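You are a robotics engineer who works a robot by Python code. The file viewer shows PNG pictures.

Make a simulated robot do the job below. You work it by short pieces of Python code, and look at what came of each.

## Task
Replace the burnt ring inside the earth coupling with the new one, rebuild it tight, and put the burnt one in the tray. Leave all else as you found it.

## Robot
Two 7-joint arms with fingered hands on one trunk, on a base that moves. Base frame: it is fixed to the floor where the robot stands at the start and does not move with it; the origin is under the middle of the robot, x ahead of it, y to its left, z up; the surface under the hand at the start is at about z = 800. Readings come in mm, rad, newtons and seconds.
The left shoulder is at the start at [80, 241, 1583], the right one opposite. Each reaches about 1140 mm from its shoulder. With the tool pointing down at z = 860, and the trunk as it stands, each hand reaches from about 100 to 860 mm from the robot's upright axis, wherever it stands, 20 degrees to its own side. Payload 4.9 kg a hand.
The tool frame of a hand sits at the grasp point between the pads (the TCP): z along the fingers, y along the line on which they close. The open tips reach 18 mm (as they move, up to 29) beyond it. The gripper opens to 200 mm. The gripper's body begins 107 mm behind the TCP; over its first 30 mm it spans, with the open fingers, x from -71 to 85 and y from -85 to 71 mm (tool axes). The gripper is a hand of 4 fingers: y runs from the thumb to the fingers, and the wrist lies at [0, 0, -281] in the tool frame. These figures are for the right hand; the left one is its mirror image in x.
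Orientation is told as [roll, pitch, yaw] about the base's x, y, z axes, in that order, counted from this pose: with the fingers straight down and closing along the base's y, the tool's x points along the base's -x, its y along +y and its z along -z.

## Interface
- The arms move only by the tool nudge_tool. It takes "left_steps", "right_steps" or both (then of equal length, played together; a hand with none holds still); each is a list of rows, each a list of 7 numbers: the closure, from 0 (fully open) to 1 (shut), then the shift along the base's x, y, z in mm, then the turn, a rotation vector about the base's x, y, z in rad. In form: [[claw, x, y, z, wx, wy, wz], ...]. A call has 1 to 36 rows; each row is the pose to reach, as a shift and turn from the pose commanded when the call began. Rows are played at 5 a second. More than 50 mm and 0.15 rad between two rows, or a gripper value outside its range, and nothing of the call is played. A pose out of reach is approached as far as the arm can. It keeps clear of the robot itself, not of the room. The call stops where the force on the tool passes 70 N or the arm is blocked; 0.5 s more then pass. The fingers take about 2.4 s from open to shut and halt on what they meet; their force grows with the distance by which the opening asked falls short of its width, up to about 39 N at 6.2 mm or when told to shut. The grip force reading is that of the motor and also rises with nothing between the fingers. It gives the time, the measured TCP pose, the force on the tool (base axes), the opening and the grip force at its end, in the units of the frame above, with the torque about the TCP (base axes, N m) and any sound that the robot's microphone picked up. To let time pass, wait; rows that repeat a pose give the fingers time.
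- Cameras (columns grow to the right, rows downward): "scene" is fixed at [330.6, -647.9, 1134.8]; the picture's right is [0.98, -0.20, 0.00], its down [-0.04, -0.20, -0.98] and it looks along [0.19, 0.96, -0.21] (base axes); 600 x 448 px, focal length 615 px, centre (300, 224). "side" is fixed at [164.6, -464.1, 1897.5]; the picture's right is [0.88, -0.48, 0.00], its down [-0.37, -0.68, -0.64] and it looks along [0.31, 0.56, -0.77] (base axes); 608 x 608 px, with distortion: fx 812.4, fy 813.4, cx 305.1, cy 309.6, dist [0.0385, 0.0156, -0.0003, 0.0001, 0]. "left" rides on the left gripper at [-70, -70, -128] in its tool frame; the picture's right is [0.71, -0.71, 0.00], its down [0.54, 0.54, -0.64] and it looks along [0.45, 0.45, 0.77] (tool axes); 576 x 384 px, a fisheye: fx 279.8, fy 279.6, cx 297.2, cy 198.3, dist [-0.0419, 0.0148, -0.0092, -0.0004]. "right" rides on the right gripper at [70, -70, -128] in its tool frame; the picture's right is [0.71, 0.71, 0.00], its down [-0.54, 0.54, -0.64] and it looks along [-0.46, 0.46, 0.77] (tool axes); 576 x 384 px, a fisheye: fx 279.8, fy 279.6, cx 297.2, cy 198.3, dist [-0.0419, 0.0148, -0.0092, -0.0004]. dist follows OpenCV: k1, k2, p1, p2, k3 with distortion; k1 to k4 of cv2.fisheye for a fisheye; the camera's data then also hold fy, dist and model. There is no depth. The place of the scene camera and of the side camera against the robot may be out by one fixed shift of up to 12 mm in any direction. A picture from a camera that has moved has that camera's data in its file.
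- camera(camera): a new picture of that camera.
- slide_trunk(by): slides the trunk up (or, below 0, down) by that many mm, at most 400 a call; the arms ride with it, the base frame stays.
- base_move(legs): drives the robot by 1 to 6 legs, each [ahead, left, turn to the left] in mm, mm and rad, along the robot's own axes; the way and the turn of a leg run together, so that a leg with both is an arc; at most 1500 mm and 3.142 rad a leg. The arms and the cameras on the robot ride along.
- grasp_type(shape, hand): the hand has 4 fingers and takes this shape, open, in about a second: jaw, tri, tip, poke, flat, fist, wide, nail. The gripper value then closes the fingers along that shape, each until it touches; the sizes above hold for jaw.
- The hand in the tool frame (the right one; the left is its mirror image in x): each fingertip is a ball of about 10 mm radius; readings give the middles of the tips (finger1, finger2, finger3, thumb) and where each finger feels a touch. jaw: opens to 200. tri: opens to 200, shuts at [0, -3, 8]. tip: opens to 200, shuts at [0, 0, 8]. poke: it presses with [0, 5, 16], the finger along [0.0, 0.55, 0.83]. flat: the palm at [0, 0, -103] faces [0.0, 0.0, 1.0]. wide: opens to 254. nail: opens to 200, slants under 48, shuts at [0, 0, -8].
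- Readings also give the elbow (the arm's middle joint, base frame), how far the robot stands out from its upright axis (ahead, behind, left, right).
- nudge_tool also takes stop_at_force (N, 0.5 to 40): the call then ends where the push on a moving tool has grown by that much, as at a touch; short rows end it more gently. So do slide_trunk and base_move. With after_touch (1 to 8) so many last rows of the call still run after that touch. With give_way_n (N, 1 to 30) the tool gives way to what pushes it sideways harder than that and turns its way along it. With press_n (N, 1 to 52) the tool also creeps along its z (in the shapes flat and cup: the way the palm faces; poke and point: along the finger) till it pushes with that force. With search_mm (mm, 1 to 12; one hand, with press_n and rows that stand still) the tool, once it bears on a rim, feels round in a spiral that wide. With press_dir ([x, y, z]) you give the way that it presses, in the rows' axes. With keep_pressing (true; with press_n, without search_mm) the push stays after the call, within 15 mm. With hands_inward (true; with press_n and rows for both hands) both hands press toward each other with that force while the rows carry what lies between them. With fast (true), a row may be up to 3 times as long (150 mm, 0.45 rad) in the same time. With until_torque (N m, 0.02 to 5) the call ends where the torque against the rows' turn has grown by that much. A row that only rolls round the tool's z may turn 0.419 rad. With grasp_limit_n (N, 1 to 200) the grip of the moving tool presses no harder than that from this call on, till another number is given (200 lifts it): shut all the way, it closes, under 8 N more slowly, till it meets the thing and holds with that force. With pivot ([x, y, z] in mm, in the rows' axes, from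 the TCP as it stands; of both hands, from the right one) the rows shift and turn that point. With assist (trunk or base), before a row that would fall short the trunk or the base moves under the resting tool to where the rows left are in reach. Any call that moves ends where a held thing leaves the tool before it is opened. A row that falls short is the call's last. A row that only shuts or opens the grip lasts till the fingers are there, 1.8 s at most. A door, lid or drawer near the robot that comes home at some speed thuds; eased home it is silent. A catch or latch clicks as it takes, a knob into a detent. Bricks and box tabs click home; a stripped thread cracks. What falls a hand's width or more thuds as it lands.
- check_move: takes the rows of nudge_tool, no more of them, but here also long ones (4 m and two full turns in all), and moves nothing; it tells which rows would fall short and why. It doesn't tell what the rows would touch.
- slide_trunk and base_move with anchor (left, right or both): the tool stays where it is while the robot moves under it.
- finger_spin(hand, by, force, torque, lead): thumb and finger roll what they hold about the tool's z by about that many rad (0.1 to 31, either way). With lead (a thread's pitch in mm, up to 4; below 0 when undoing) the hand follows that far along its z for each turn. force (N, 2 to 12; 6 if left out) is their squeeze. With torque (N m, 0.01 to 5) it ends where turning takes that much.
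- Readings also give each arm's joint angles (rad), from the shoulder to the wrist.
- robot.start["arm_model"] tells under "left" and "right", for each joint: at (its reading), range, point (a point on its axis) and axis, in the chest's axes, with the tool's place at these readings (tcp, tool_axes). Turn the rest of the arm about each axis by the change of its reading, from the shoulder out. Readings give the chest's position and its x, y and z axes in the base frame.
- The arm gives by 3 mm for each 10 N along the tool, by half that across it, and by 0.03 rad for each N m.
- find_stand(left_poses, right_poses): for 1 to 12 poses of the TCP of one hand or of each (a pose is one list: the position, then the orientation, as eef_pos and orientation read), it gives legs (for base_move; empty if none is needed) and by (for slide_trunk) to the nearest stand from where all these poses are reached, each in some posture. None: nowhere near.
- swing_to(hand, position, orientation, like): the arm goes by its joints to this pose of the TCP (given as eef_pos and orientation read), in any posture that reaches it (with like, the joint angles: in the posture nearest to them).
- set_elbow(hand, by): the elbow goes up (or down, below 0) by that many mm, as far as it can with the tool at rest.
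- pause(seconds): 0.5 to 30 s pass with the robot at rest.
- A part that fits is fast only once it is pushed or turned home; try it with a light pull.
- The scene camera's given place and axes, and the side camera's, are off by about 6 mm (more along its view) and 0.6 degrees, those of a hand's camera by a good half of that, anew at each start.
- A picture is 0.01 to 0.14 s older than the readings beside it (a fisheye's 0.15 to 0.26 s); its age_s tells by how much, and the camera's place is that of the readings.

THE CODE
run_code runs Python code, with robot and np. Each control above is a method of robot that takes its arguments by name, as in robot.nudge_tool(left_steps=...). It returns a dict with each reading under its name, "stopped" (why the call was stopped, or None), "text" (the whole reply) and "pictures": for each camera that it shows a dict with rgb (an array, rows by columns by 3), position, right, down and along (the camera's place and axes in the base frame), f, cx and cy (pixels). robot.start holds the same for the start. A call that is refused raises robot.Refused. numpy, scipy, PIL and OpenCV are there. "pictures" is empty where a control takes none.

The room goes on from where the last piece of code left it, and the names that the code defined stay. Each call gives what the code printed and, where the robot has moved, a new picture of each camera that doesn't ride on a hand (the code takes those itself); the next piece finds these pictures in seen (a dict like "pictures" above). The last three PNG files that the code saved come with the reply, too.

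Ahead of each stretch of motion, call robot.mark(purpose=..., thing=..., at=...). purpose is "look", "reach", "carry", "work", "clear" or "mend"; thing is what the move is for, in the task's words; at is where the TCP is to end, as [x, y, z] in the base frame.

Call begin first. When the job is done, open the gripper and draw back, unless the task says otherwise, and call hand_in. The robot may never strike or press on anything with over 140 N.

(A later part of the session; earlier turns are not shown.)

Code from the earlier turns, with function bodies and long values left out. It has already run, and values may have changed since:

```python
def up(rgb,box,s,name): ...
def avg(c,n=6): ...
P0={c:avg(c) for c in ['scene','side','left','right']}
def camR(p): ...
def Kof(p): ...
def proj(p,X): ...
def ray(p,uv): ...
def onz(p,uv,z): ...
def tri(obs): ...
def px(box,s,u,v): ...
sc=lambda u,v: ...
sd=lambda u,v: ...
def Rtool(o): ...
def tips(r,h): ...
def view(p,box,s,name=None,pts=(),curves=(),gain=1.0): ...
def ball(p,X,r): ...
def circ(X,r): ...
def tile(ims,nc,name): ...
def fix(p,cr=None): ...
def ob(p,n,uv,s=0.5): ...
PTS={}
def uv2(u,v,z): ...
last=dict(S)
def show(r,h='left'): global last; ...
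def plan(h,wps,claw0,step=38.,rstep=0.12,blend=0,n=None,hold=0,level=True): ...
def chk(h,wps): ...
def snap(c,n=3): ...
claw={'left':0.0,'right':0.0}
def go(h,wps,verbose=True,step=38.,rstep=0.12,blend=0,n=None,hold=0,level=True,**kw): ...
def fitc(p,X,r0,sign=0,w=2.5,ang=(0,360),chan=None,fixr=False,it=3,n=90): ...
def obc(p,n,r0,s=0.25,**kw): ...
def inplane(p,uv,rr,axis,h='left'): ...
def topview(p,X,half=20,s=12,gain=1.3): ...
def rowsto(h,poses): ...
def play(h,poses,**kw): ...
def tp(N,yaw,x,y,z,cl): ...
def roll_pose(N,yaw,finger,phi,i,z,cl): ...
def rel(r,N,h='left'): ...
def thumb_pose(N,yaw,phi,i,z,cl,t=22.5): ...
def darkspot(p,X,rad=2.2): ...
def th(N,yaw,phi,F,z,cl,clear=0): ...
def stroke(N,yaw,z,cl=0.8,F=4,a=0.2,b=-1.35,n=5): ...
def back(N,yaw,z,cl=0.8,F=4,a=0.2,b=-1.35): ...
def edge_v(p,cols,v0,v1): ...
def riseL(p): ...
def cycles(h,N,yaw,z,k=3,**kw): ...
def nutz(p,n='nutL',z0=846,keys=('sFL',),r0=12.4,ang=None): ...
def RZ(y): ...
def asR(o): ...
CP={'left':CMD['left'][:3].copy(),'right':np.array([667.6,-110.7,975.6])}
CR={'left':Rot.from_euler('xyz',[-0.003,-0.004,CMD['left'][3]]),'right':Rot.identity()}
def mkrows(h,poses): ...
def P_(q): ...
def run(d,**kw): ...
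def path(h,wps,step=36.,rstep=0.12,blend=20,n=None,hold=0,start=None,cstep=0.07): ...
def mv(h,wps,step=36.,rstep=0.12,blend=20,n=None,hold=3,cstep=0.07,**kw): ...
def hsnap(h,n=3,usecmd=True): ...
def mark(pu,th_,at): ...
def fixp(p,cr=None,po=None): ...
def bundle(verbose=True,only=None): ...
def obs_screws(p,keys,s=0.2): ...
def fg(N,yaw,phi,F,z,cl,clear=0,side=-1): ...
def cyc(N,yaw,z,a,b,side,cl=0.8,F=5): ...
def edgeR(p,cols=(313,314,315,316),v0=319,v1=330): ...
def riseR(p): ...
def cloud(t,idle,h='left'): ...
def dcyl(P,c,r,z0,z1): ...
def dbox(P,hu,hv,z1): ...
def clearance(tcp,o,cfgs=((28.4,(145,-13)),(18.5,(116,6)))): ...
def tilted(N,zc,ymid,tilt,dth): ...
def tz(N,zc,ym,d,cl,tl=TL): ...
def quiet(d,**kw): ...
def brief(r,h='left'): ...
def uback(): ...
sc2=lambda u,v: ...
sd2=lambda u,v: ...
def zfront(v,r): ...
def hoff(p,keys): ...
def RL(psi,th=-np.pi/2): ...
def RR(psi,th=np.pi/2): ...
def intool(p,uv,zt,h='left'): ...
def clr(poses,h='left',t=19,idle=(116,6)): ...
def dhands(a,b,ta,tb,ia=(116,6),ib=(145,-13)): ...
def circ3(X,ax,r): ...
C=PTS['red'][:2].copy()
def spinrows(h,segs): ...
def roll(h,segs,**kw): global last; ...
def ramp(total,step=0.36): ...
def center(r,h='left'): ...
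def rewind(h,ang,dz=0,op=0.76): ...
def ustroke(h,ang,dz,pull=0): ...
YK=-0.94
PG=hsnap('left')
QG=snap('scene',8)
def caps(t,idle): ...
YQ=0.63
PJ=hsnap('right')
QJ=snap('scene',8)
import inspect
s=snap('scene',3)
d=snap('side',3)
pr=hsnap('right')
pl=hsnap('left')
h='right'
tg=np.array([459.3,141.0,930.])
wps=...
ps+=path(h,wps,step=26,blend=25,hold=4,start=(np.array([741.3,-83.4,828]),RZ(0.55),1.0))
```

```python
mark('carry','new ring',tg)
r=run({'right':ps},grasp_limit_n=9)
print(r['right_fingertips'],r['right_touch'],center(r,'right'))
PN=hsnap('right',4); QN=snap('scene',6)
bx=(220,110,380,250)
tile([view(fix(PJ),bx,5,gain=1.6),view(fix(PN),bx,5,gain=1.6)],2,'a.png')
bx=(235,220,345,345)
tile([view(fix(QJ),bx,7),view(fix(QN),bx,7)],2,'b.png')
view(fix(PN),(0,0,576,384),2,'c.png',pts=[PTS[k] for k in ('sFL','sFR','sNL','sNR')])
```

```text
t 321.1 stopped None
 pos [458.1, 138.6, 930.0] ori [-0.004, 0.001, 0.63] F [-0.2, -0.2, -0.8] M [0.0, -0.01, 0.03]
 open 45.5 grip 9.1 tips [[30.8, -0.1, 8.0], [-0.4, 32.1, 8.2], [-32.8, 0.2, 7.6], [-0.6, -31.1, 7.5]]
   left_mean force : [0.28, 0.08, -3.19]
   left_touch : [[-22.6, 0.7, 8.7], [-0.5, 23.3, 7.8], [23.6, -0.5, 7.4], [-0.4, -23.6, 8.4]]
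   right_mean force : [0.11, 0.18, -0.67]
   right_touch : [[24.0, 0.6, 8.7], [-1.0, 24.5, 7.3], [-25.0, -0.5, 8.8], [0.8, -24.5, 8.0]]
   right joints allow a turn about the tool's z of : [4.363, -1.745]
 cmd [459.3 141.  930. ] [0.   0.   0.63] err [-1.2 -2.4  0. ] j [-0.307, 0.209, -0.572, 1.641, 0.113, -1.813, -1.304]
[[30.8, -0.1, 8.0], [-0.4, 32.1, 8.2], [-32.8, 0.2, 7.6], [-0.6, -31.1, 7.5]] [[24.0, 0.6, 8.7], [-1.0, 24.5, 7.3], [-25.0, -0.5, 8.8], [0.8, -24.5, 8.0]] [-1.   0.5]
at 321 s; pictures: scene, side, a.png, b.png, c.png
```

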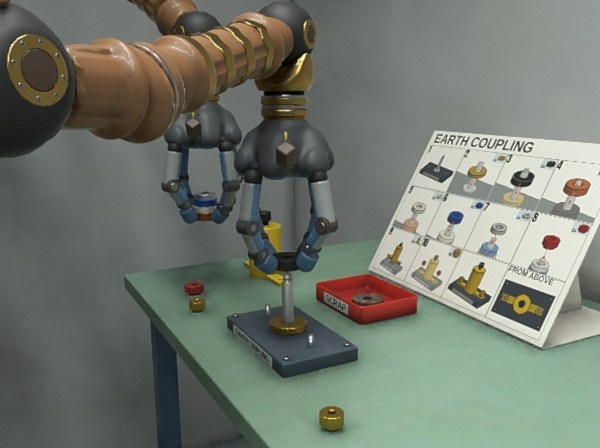

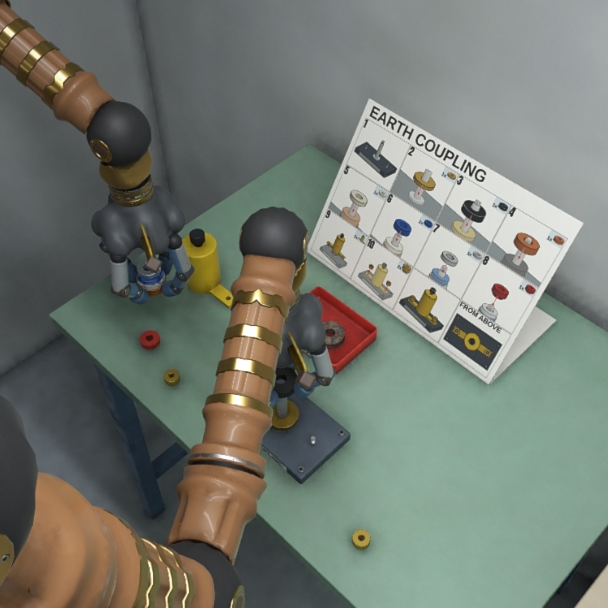

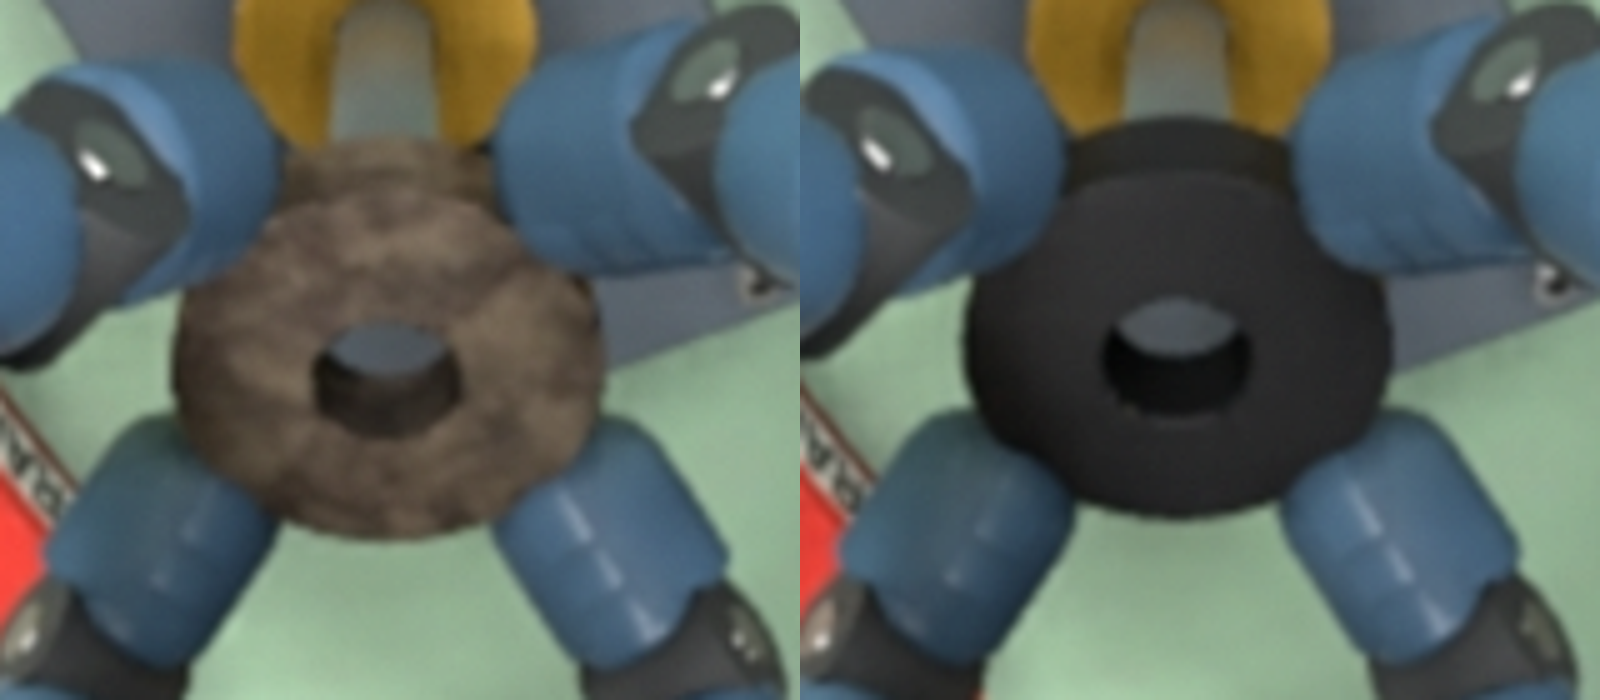

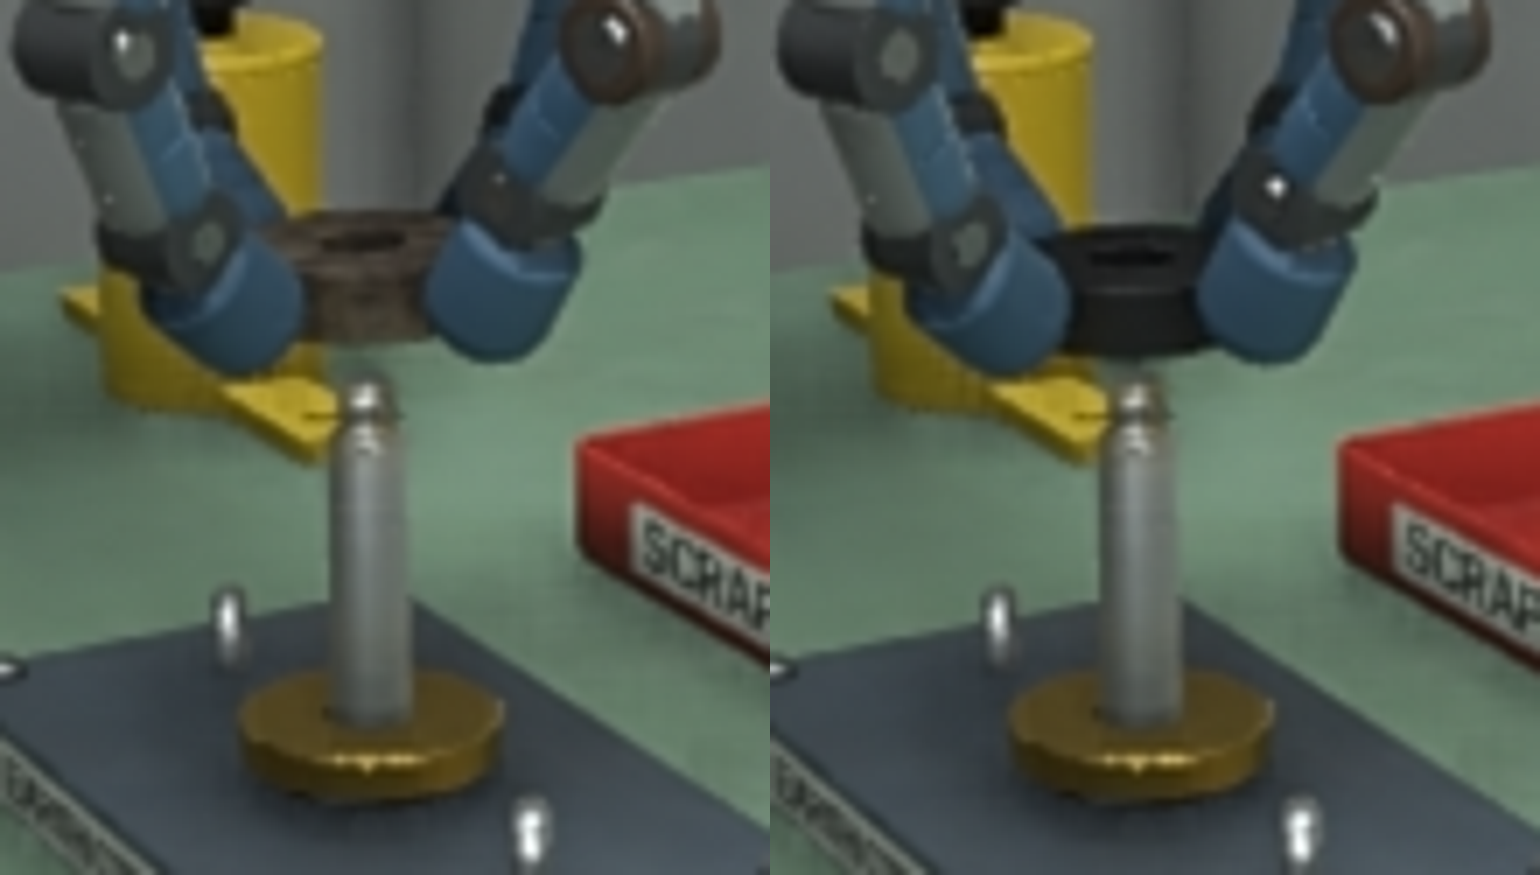

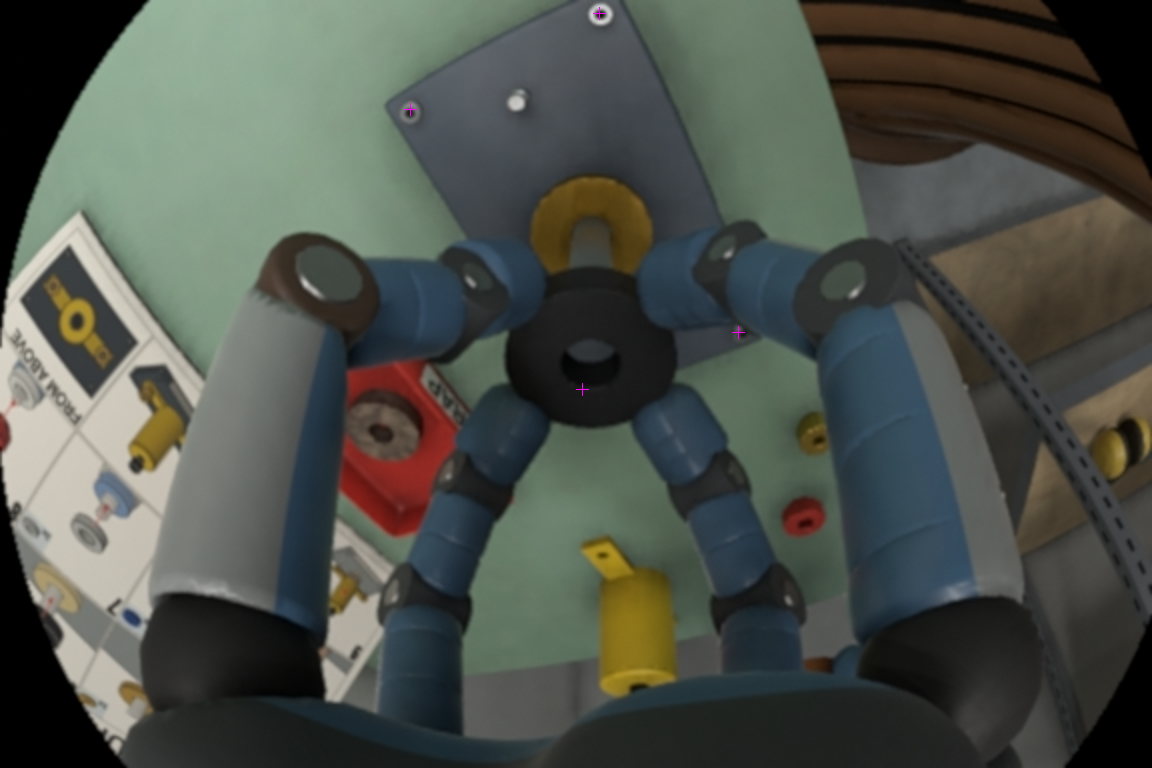

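```python
h='right'
xy=np.array([459.9,140.9])
mark('carry','new ring',[*xy,852])
ps=[(np.r_[xy,z],YQ,1.0) for z in list(np.linspace(926,858,15))+[855,853,851.5,850.5,850.5,850.5]]
r=run({'right':ps},stop_at_force=5)
print(r['right_fingertips'],center(r,'right'))
PN2=hsnap('right',3); QN2=snap('scene',6)
bx=(220,110,380,250)
tile([view(fix(PN),bx,5,gain=1.6),view(fix(PN2),bx,5,gain=1.6)],2,'a.png')
bx=(235,250,345,365)
view(fix(QN2),bx,8,'b.png',curves=[circ([*C,833],24.8),circ([*C,846.5],24.8)])
```

```text
t 323.1 stopped stopped in row 7 (right hand): the force on the tool changed by as much as was asked; the commanded pose now lies on the row's line, as far along as the tool got
 pos [457.9, 139.4, 904.8] ori [-0.004, 0.001, 0.63] F [-0.3, -1.6, -0.3] M [-0.01, 0.01, 0.01]
 open 45.7 grip 9.1 tips [[30.8, -0.1, 8.0], [0.3, 30.5, 7.1], [-32.2, -1.3, 8.3], [-0.7, -31.7, 7.7]]
   left_touch : [[-22.1, 1.2, 8.1], [-0.4, 23.0, 8.2], [23.2, 0.4, 6.7], [-0.3, -22.9, 8.1]]
   right_touch : [[23.8, 1.1, 7.9], [-0.9, 23.2, 7.3], [-24.5, -2.0, 7.8], [0.4, -25.4, 8.7]]
   right joints allow a turn about the tool's z of : [4.363, -1.745]
   stopped in row 7 (right hand) : the force on the tool changed by as much as was asked; the commanded pose now lies on the row's line, as far along as the tool got
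 cmd [459.9  140.9  904.75] [0.   0.   0.63] err [-2.   -1.5   0.05] j [-0.307, 0.204, -0.574, 1.588, 0.108, -1.756, -1.309]
[[30.8, -0.1, 8.0], [0.3, 30.5, 7.1], [-32.2, -1.3, 8.3], [-0.7, -31.7, 7.7]] [-0.7 -0.6]
at 323 s; pictures: scene, side, a.png, b.png
```

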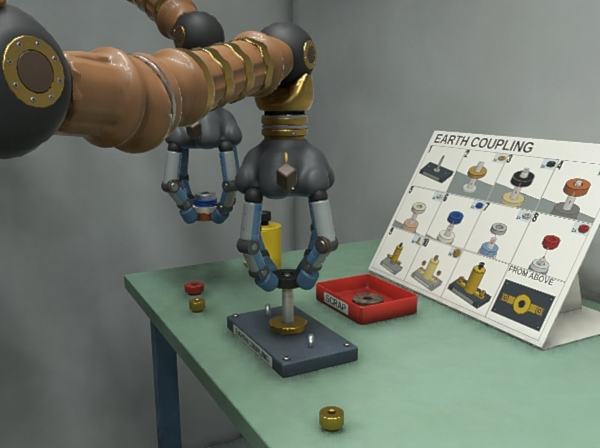

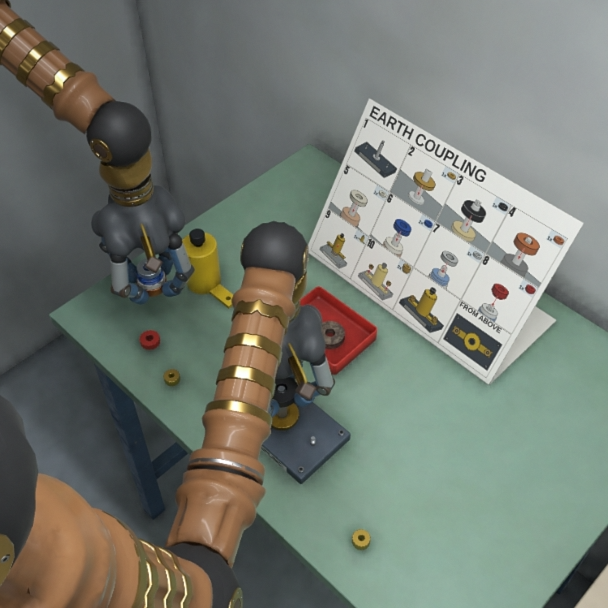

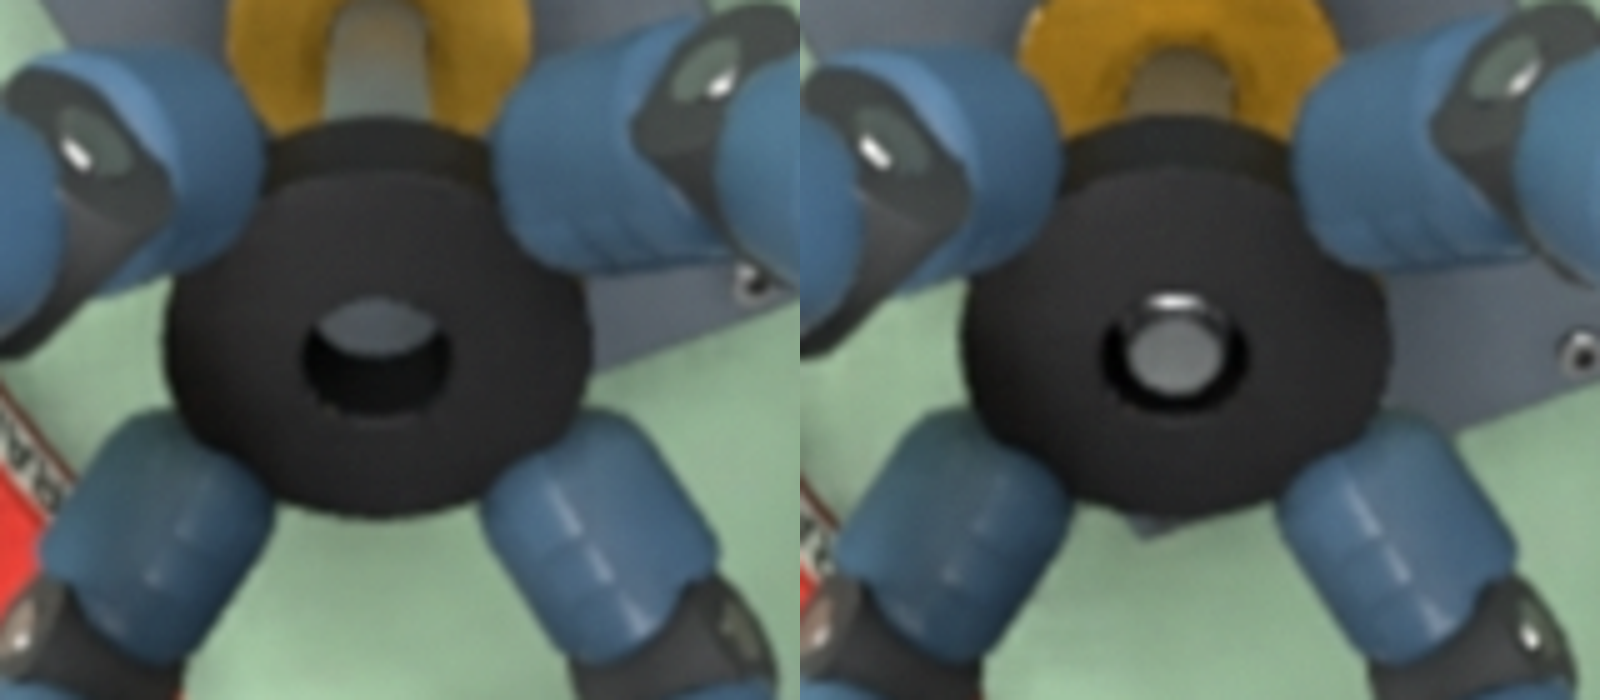

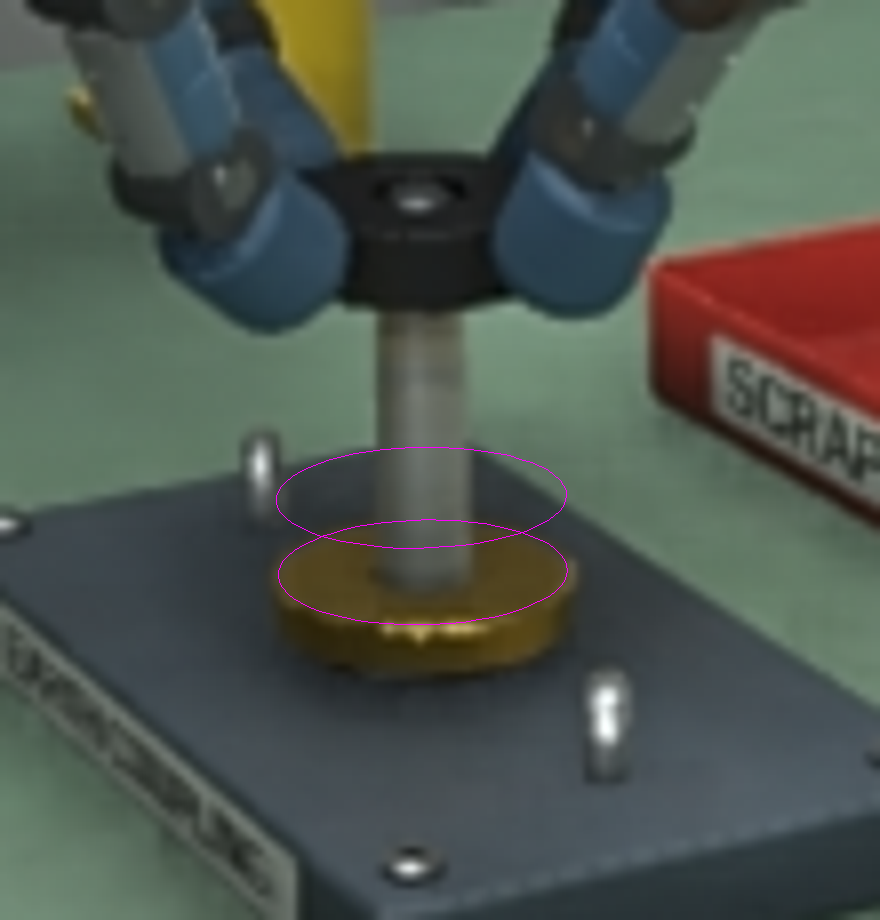

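```python
h='right'
xy=np.array([459.8,139.7])
ps=[(np.r_[xy,z],YQ,1.0) for z in list(np.linspace(901,858,10))+[855,853,851.5,850.5,850.5,850.5]]
r=run({'right':ps},stop_at_force=6)
print(r['right_fingertips'],center(r,'right'))
PN2=hsnap('right',3); QN2=snap('scene',6)
bx=(220,110,380,250)
tile([view(fix(PN),bx,5,gain=1.6),view(fix(PN2),bx,5,gain=1.6)],2,'a.png')
bx=(235,250,345,365)
view(fix(QN2),bx,8,'b.png',curves=[circ([*C,833],24.8),circ([*C,846.5],24.8)])
```

```text
t 326.4 stopped None
 pos [458.0, 138.6, 852.2] ori [-0.004, 0.001, 0.63] F [1.2, 0.4, -0.2] M [0.0, 0.0, -0.01]
 open 44.9 grip 8.8 tips [[30.8, -0.1, 8.0], [-0.8, 32.0, 8.7], [-32.5, 0.2, 7.9], [-0.5, -30.9, 8.1]]
   left_mean force : [0.2, -0.66, -3.12]
   left_touch : [[-22.1, 1.0, 8.1], [0.0, 22.9, 8.1], [22.9, 0.3, 7.4], [-0.4, -23.0, 8.2]]
   right_mean force : [0.1, 0.1, -1.19]
   right_touch : [[23.6, 0.4, 8.0], [-0.8, 25.2, 8.1], [-24.6, -0.6, 7.4], [1.1, -23.7, 6.9]]
   right joints allow a turn about the tool's z of : [4.363, -1.745]
 cmd [459.8 139.7 850.5] [0.   0.   0.63] err [-1.8 -1.1  1.7] j [-0.311, 0.197, -0.578, 1.466, 0.103, -1.628, -1.316]
[[30.8, -0.1, 8.0], [-0.8, 32.0, 8.7], [-32.5, 0.2, 7.9], [-0.5, -30.9, 8.1]] [-0.85  0.55]
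at 326 s; pictures: scene, side, a.png, b.png
```

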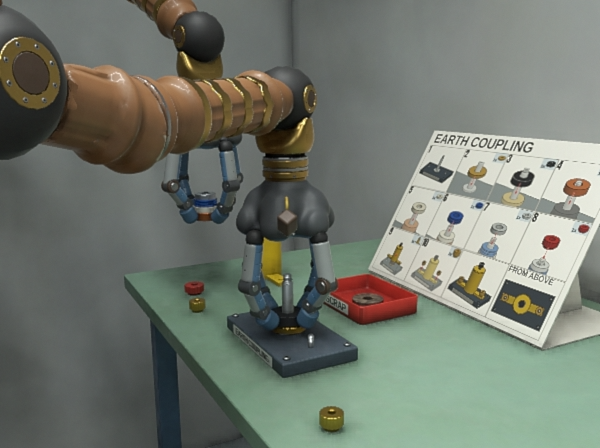

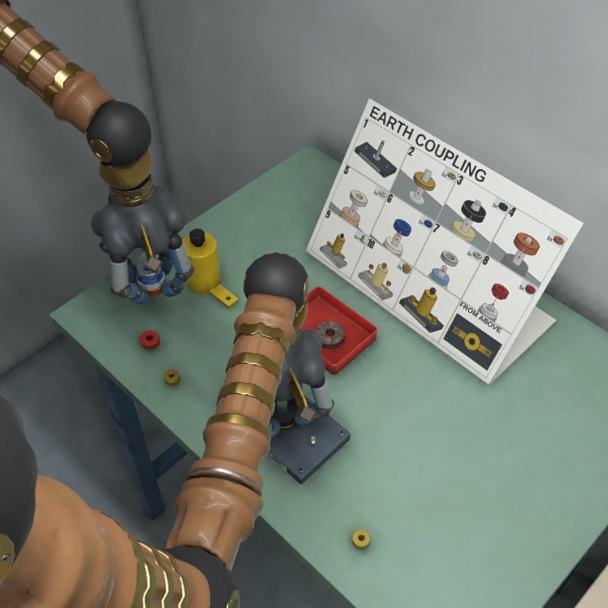

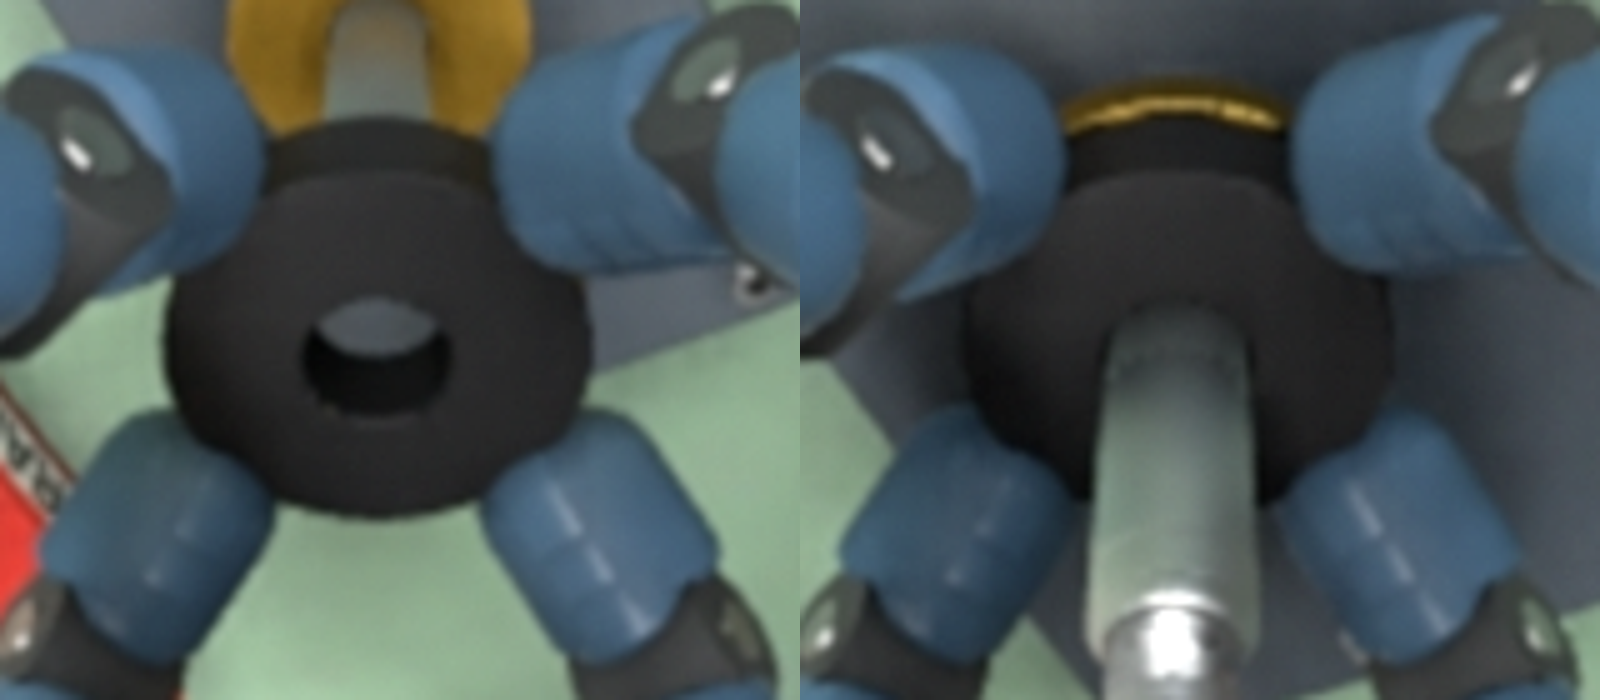

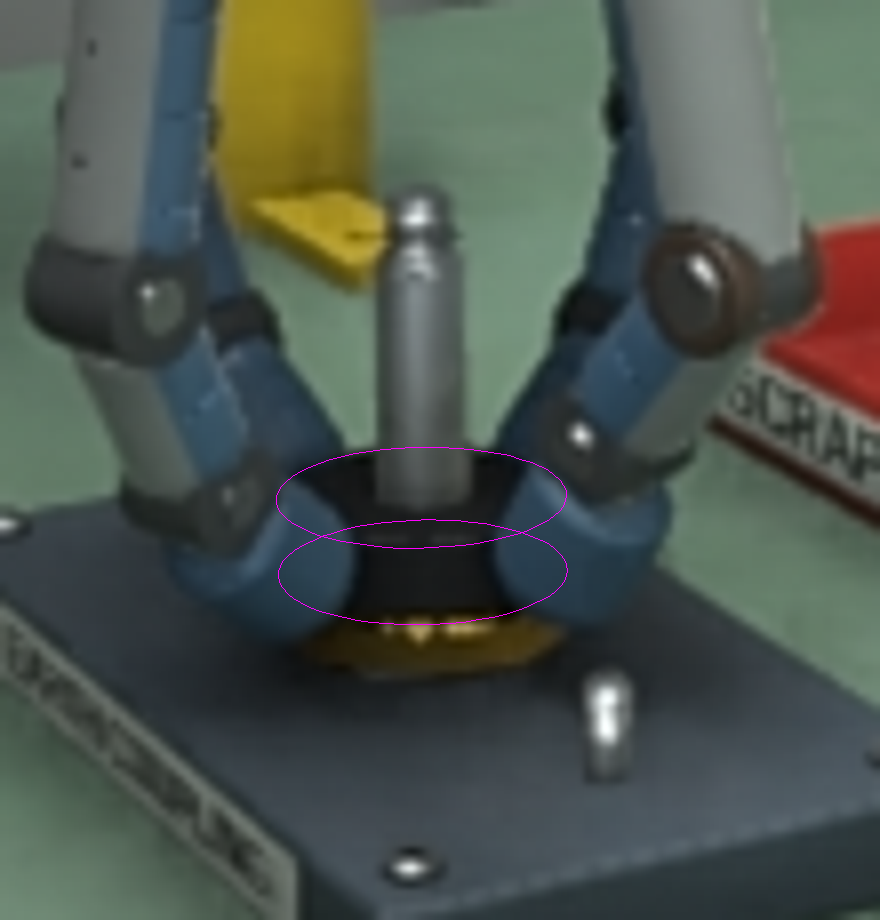

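```python
print(robot.start['right_eef_pos'],robot.start['right_orientation'],robot.start['left_eef_pos'],robot.start['left_orientation'])
h='right'
xy=np.array([459.8,139.7])
park=np.array([600,-380,1000.])
psA=[(np.r_[xy,849.2],YQ,1.0),(np.r_[xy,849.0],YQ,1.0),(np.r_[xy,849.2],YQ,0.68),(np.r_[xy,849.5],YQ,0.68),(np.r_[xy,851],YQ,0.68)]
st=(np.r_[xy,851],RZ(YQ),0.68)
psR=path(h,[(np.r_[xy,945],YQ,0.68),(np.array([480,40,975.]),0.55,0.68),(park,0.2,0.68)],step=38,blend=35,start=st)
print(len(psR))
tgL=np.array([458.72,139.44,929.])
psL=path('left',[(np.array([458.72,139.44,944.]),YK,1.0),(tgL,YK,1.0)],step=18,blend=15,hold=4)
print(len(psL))
lead=8
A=[(CP['left'],CR['left'],1.0)]*lead+psL
B=psA+psR; B=B+[B[-1]]*(len(A)-len(B))
print(len(A),len(B))
print([round(dhands(P_(a),P_(b),30,42,None,None)) for a,b in zip(A,B)])
print(robot.check_move(left_steps=mkrows('left',[P_(p) for p in A]),right_steps=mkrows('right',[P_(p) for p in B]))['text'])
print(np.array([p[0] for p in B]).round(0)[:16])
```

```text
[667.7, -110.5, 975.2] [-0.001, 0.001, 0.0] [610.7, 421.7, 1019.1] [0.0, 0.001, 0.0]
19
22
30 30
[133, 133, 133, 133, 132, 129, 120, 110, 118, 133, 143, 159, 176, 194, 212, 230, 249, 268, 287, 306, 325, 345, 355, 347, 343, 342, 342, 342, 342, 342]
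every row is in reach
left fingertips at the last pose, as now bent (base frame): [[476.0, 115.0, 921.0], [483.0, 156.0, 921.0], [441.0, 163.0, 922.0], [434.0, 121.0, 921.0]]
right fingertips at the last pose, as now bent (base frame): [[569.0, -388.0, 993.0], [593.0, -350.0, 993.0], [631.0, -375.0, 993.0], [605.0, -412.0, 993.0]]
[[ 460.  140.  849.]
 [ 460.  140.  849.]
 [ 460.  140.  849.]
 [ 460.  140.  850.]
 [ 460.  140.  851.]
 [ 460.  140.  861.]
 [ 460.  140.  889.]
 [ 460.  139.  926.]
 [ 463.  122.  950.]
 [ 471.   87.  961.]
 [ 478.   51.  971.]
 [ 487.   16.  976.]
 [ 497.  -20.  979.]
 [ 508.  -56.  981.]
 [ 518.  -92.  983.]
 [ 528. -128.  985.]]
at 326 s; pictures: scene, side
```

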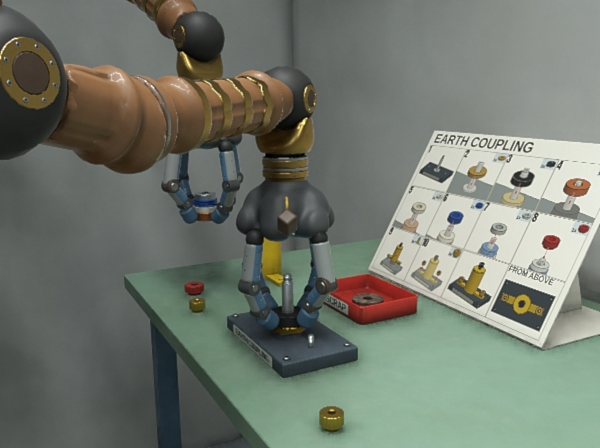

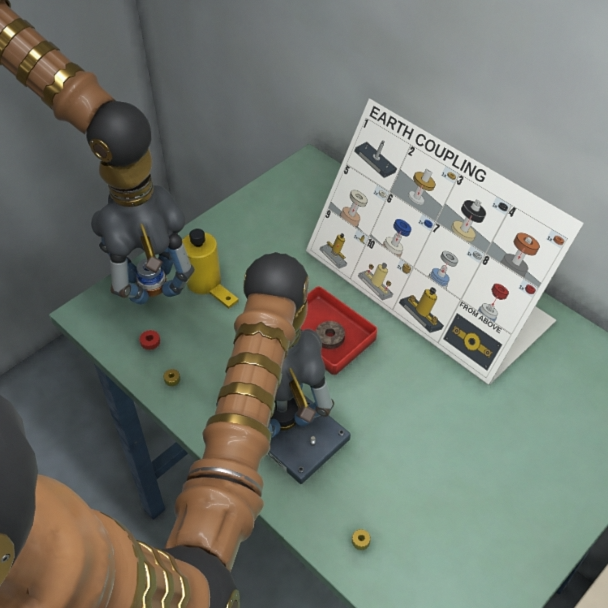

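```python
p=P0['right']; p['name']='right'
view(fix(p),(0,0,576,384),2,'a.png',pts=[[600,-380,800],[600,-380,900],[600,-380,980]],curves=[circ([600,-380,980],100)])
p=hsnap('right'); view(fix(p),(0,0,576,384),2,'b.png',pts=[[600,-380,800],[600,-380,900],[600,-380,980]],curves=[circ([600,-380,980],100)])
```

```text
at 326 s; pictures: a.png, b.png
```

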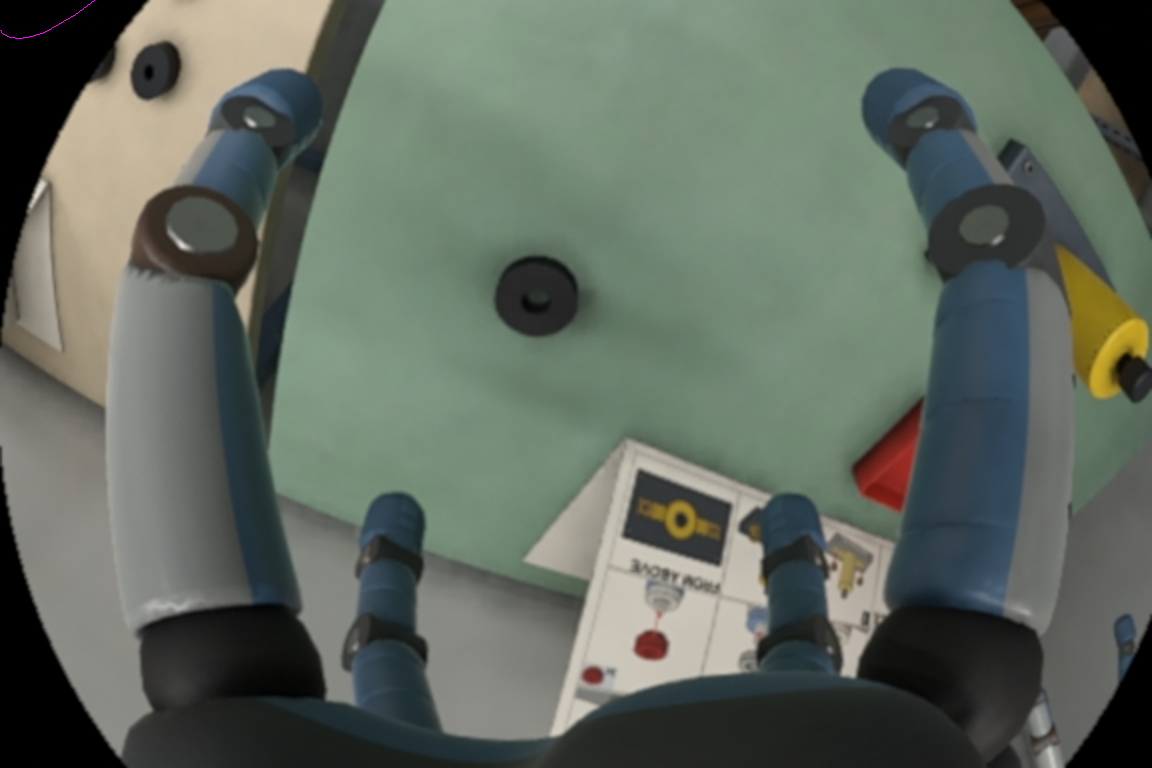

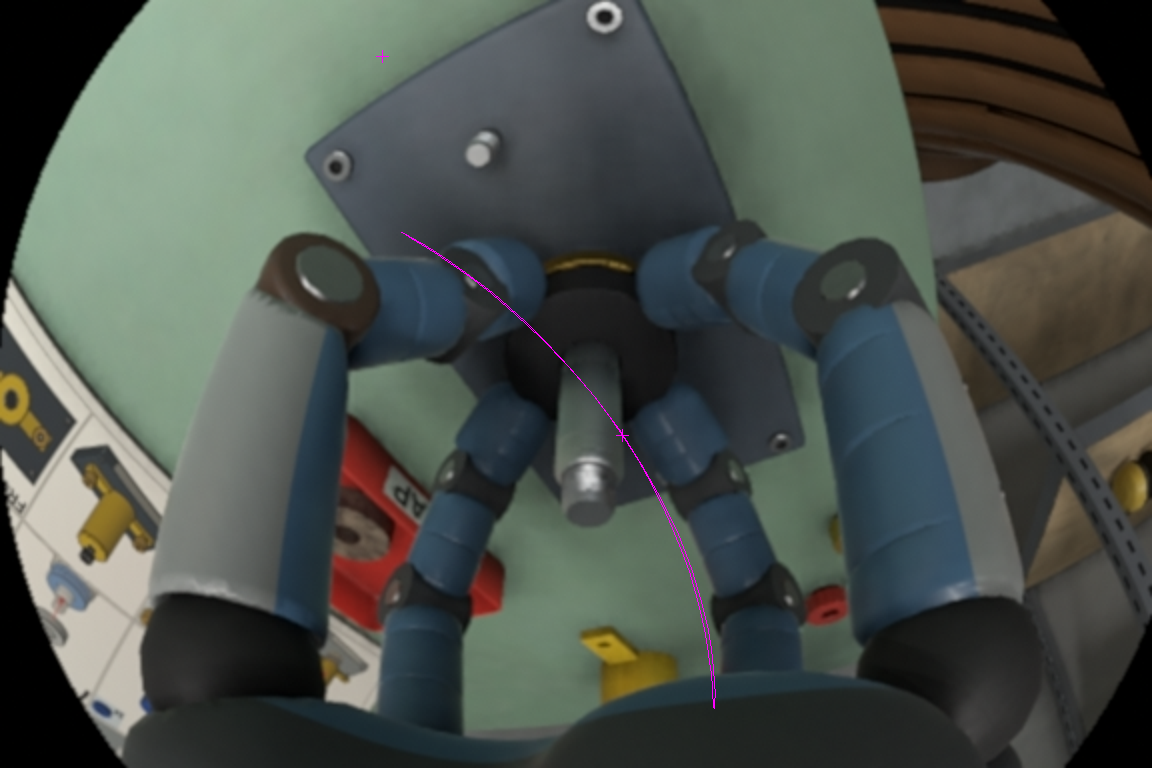

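```python
h='right'
park=np.array([600,-330,1030.])
psR=path(h,[(np.r_[xy,945],YQ,0.68),(np.array([482,40,980.]),0.55,0.6),(park,0.25,0.3)],step=38,blend=35,start=st)
mark('carry','new ring',[*xy,849])
r=run({'right':psA[:2]})
mark('clear','new ring',park)
lead=6
A=[(CP['left'],CR['left'],1.0)]*lead+psL
B=psA[2:]+psR[:3]
r=run({'right':B})
mark('carry','copper, white, blue and grey rings',tgL)
A=psL; B=psR[3:]
print(robot.check_move(left_steps=mkrows('left',[P_(p) for p in A]),right_steps=mkrows('right',[P_(p) for p in B+[B[-1]]*(len(A)-len(B))]))['text'])
r=run({'left':A,'right':B})
PL2=hsnap('left',4); QL2=snap('scene',6)
bx=(220,110,380,260)
tile([view(fix(PG),bx,5,gain=1.3),view(fix(PL2),bx,5,gain=1.3)],2,'a.png')
bx=(235,220,345,345)
tile([view(fix(QG),bx,7),view(fix(QL2),bx,7)],2,'b.png')
view(fix(PL2),(0,0,576,384),2,'c.png',pts=[PTS[k] for k in ('sFL','sFR','sNL','sNR')])
```

```text
t 327.1 stopped None
 pos [459.7, 138.2, 851.0] ori [-0.004, 0.001, 0.63] F [-0.4, 0.7, -0.3] M [-0.02, -0.02, -0.02]
 open 45.1 grip 9.4 tips [[30.8, -0.1, 8.0], [-0.8, 32.0, 8.7], [-32.5, 0.2, 7.9], [-0.5, -30.9, 8.1]]
   left_touch : [[-22.0, 1.4, 8.0], [-0.6, 23.1, 8.1], [22.7, 0.7, 7.3], [-0.5, -23.0, 7.9]]
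   right_touch : [[24.2, 1.5, 7.7], [-1.2, 25.5, 8.5], [-24.9, -1.1, 7.9], [1.9, -24.0, 7.6]]
   right joints allow a turn about the tool's z of : [4.363, -1.745]
 cmd [459.8 139.7 849. ] [0.   0.   0.63] err [-0.1 -1.5  2. ] j [-0.311, 0.199, -0.578, 1.461, 0.105, -1.625, -1.316]
t 329.6 stopped None
 pos [456.4, 137.9, 926.3] ori [-0.004, -0.001, 0.63] F [-0.7, 0.2, 0.1] M [-0.01, -0.01, -0.01]
 open 64.1 grip 0.1 tips [[41.6, 0.3, 8.3], [0.7, 40.8, 8.5], [-41.2, -0.9, 7.0], [0.5, -41.1, 8.7]]
   left_touch : [[-22.8, 0.8, 8.5], [-0.5, 23.1, 8.5], [22.9, -0.3, 7.1], [0.4, -23.2, 8.3]]
   right joints allow a turn about the tool's z of : [4.363, -1.745]
 cmd [459.86 139.43 925.33] [0.   0.   0.63] err [-3.46 -1.53  0.97] j [-0.305, 0.204, -0.572, 1.637, 0.108, -1.803, -1.307]
every row is in reach
left fingertips at the last pose, as now bent (base frame): [[476.0, 114.0, 921.0], [482.0, 156.0, 921.0], [441.0, 163.0, 922.0], [434.0, 121.0, 921.0]]
right fingertips at the last pose, as now bent (base frame): [[558.0, -342.0, 1023.0], [589.0, -292.0, 1023.0], [639.0, -321.0, 1023.0], [609.0, -372.0, 1023.0]]
t 336.5 stopped None
 pos [459.2, 137.6, 929.0] ori [-0.002, -0.002, -0.945] F [-0.1, 0.3, -3.3] M [-0.03, 0.02, -0.03]
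 open 41.1 grip 12.0 tips [[-28.7, 0.6, 7.9], [-0.1, 28.4, 7.3], [30.1, 0.5, 7.5], [0.5, -30.4, 8.7]]
   left_mean force : [-0.04, 0.01, -3.48]
   left_touch : [[-22.3, 0.0, 7.9], [1.6, 23.3, 8.1], [23.2, -0.2, 7.6], [0.2, -23.3, 7.6]]
   right_mean force : [0.14, -0.02, 0.08]
   left joints allow a turn about the tool's z of : [5.411, -1.92]
   right joints allow a turn about the tool's z of : [4.712, -2.094]
 cmd [458.72 139.44 929.  ] [ 0.    0.   -0.94] err [ 0.48 -1.84  0.  ] j [0.941, 1.005, -2.154, 1.995, 0.801, -1.363, 1.936]
t 336.5 stopped None
 pos [598.8, -331.3, 1030.3] ori [-0.002, -0.003, 0.248] F [-0.1, 0.1, -0.5] M [0.01, -0.03, 0.0]
 open 138.5 grip 0.1 tips [[79.2, -0.2, 7.8], [1.2, 79.1, 8.1], [-79.1, 0.6, 8.0], [-0.3, -80.0, 8.5]]
   left_mean force : [-0.04, 0.01, -3.48]
   left_touch : [[-22.3, 0.0, 7.9], [1.6, 23.3, 8.1], [23.2, -0.2, 7.6], [0.2, -23.3, 7.6]]
   right_mean force : [0.14, -0.02, 0.08]
   left joints allow a turn about the tool's z of : [5.411, -1.92]
   right joints allow a turn about the tool's z of : [4.712, -2.094]
 cmd [ 600. -330. 1030.] [0.   0.   0.25] err [-1.2 -1.3  0.3] j [1.044, 0.387, -1.087, 1.845, 0.372, -1.998, -1.646]
at 336 s; pictures: scene, side, a.png, b.png, c.png
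```

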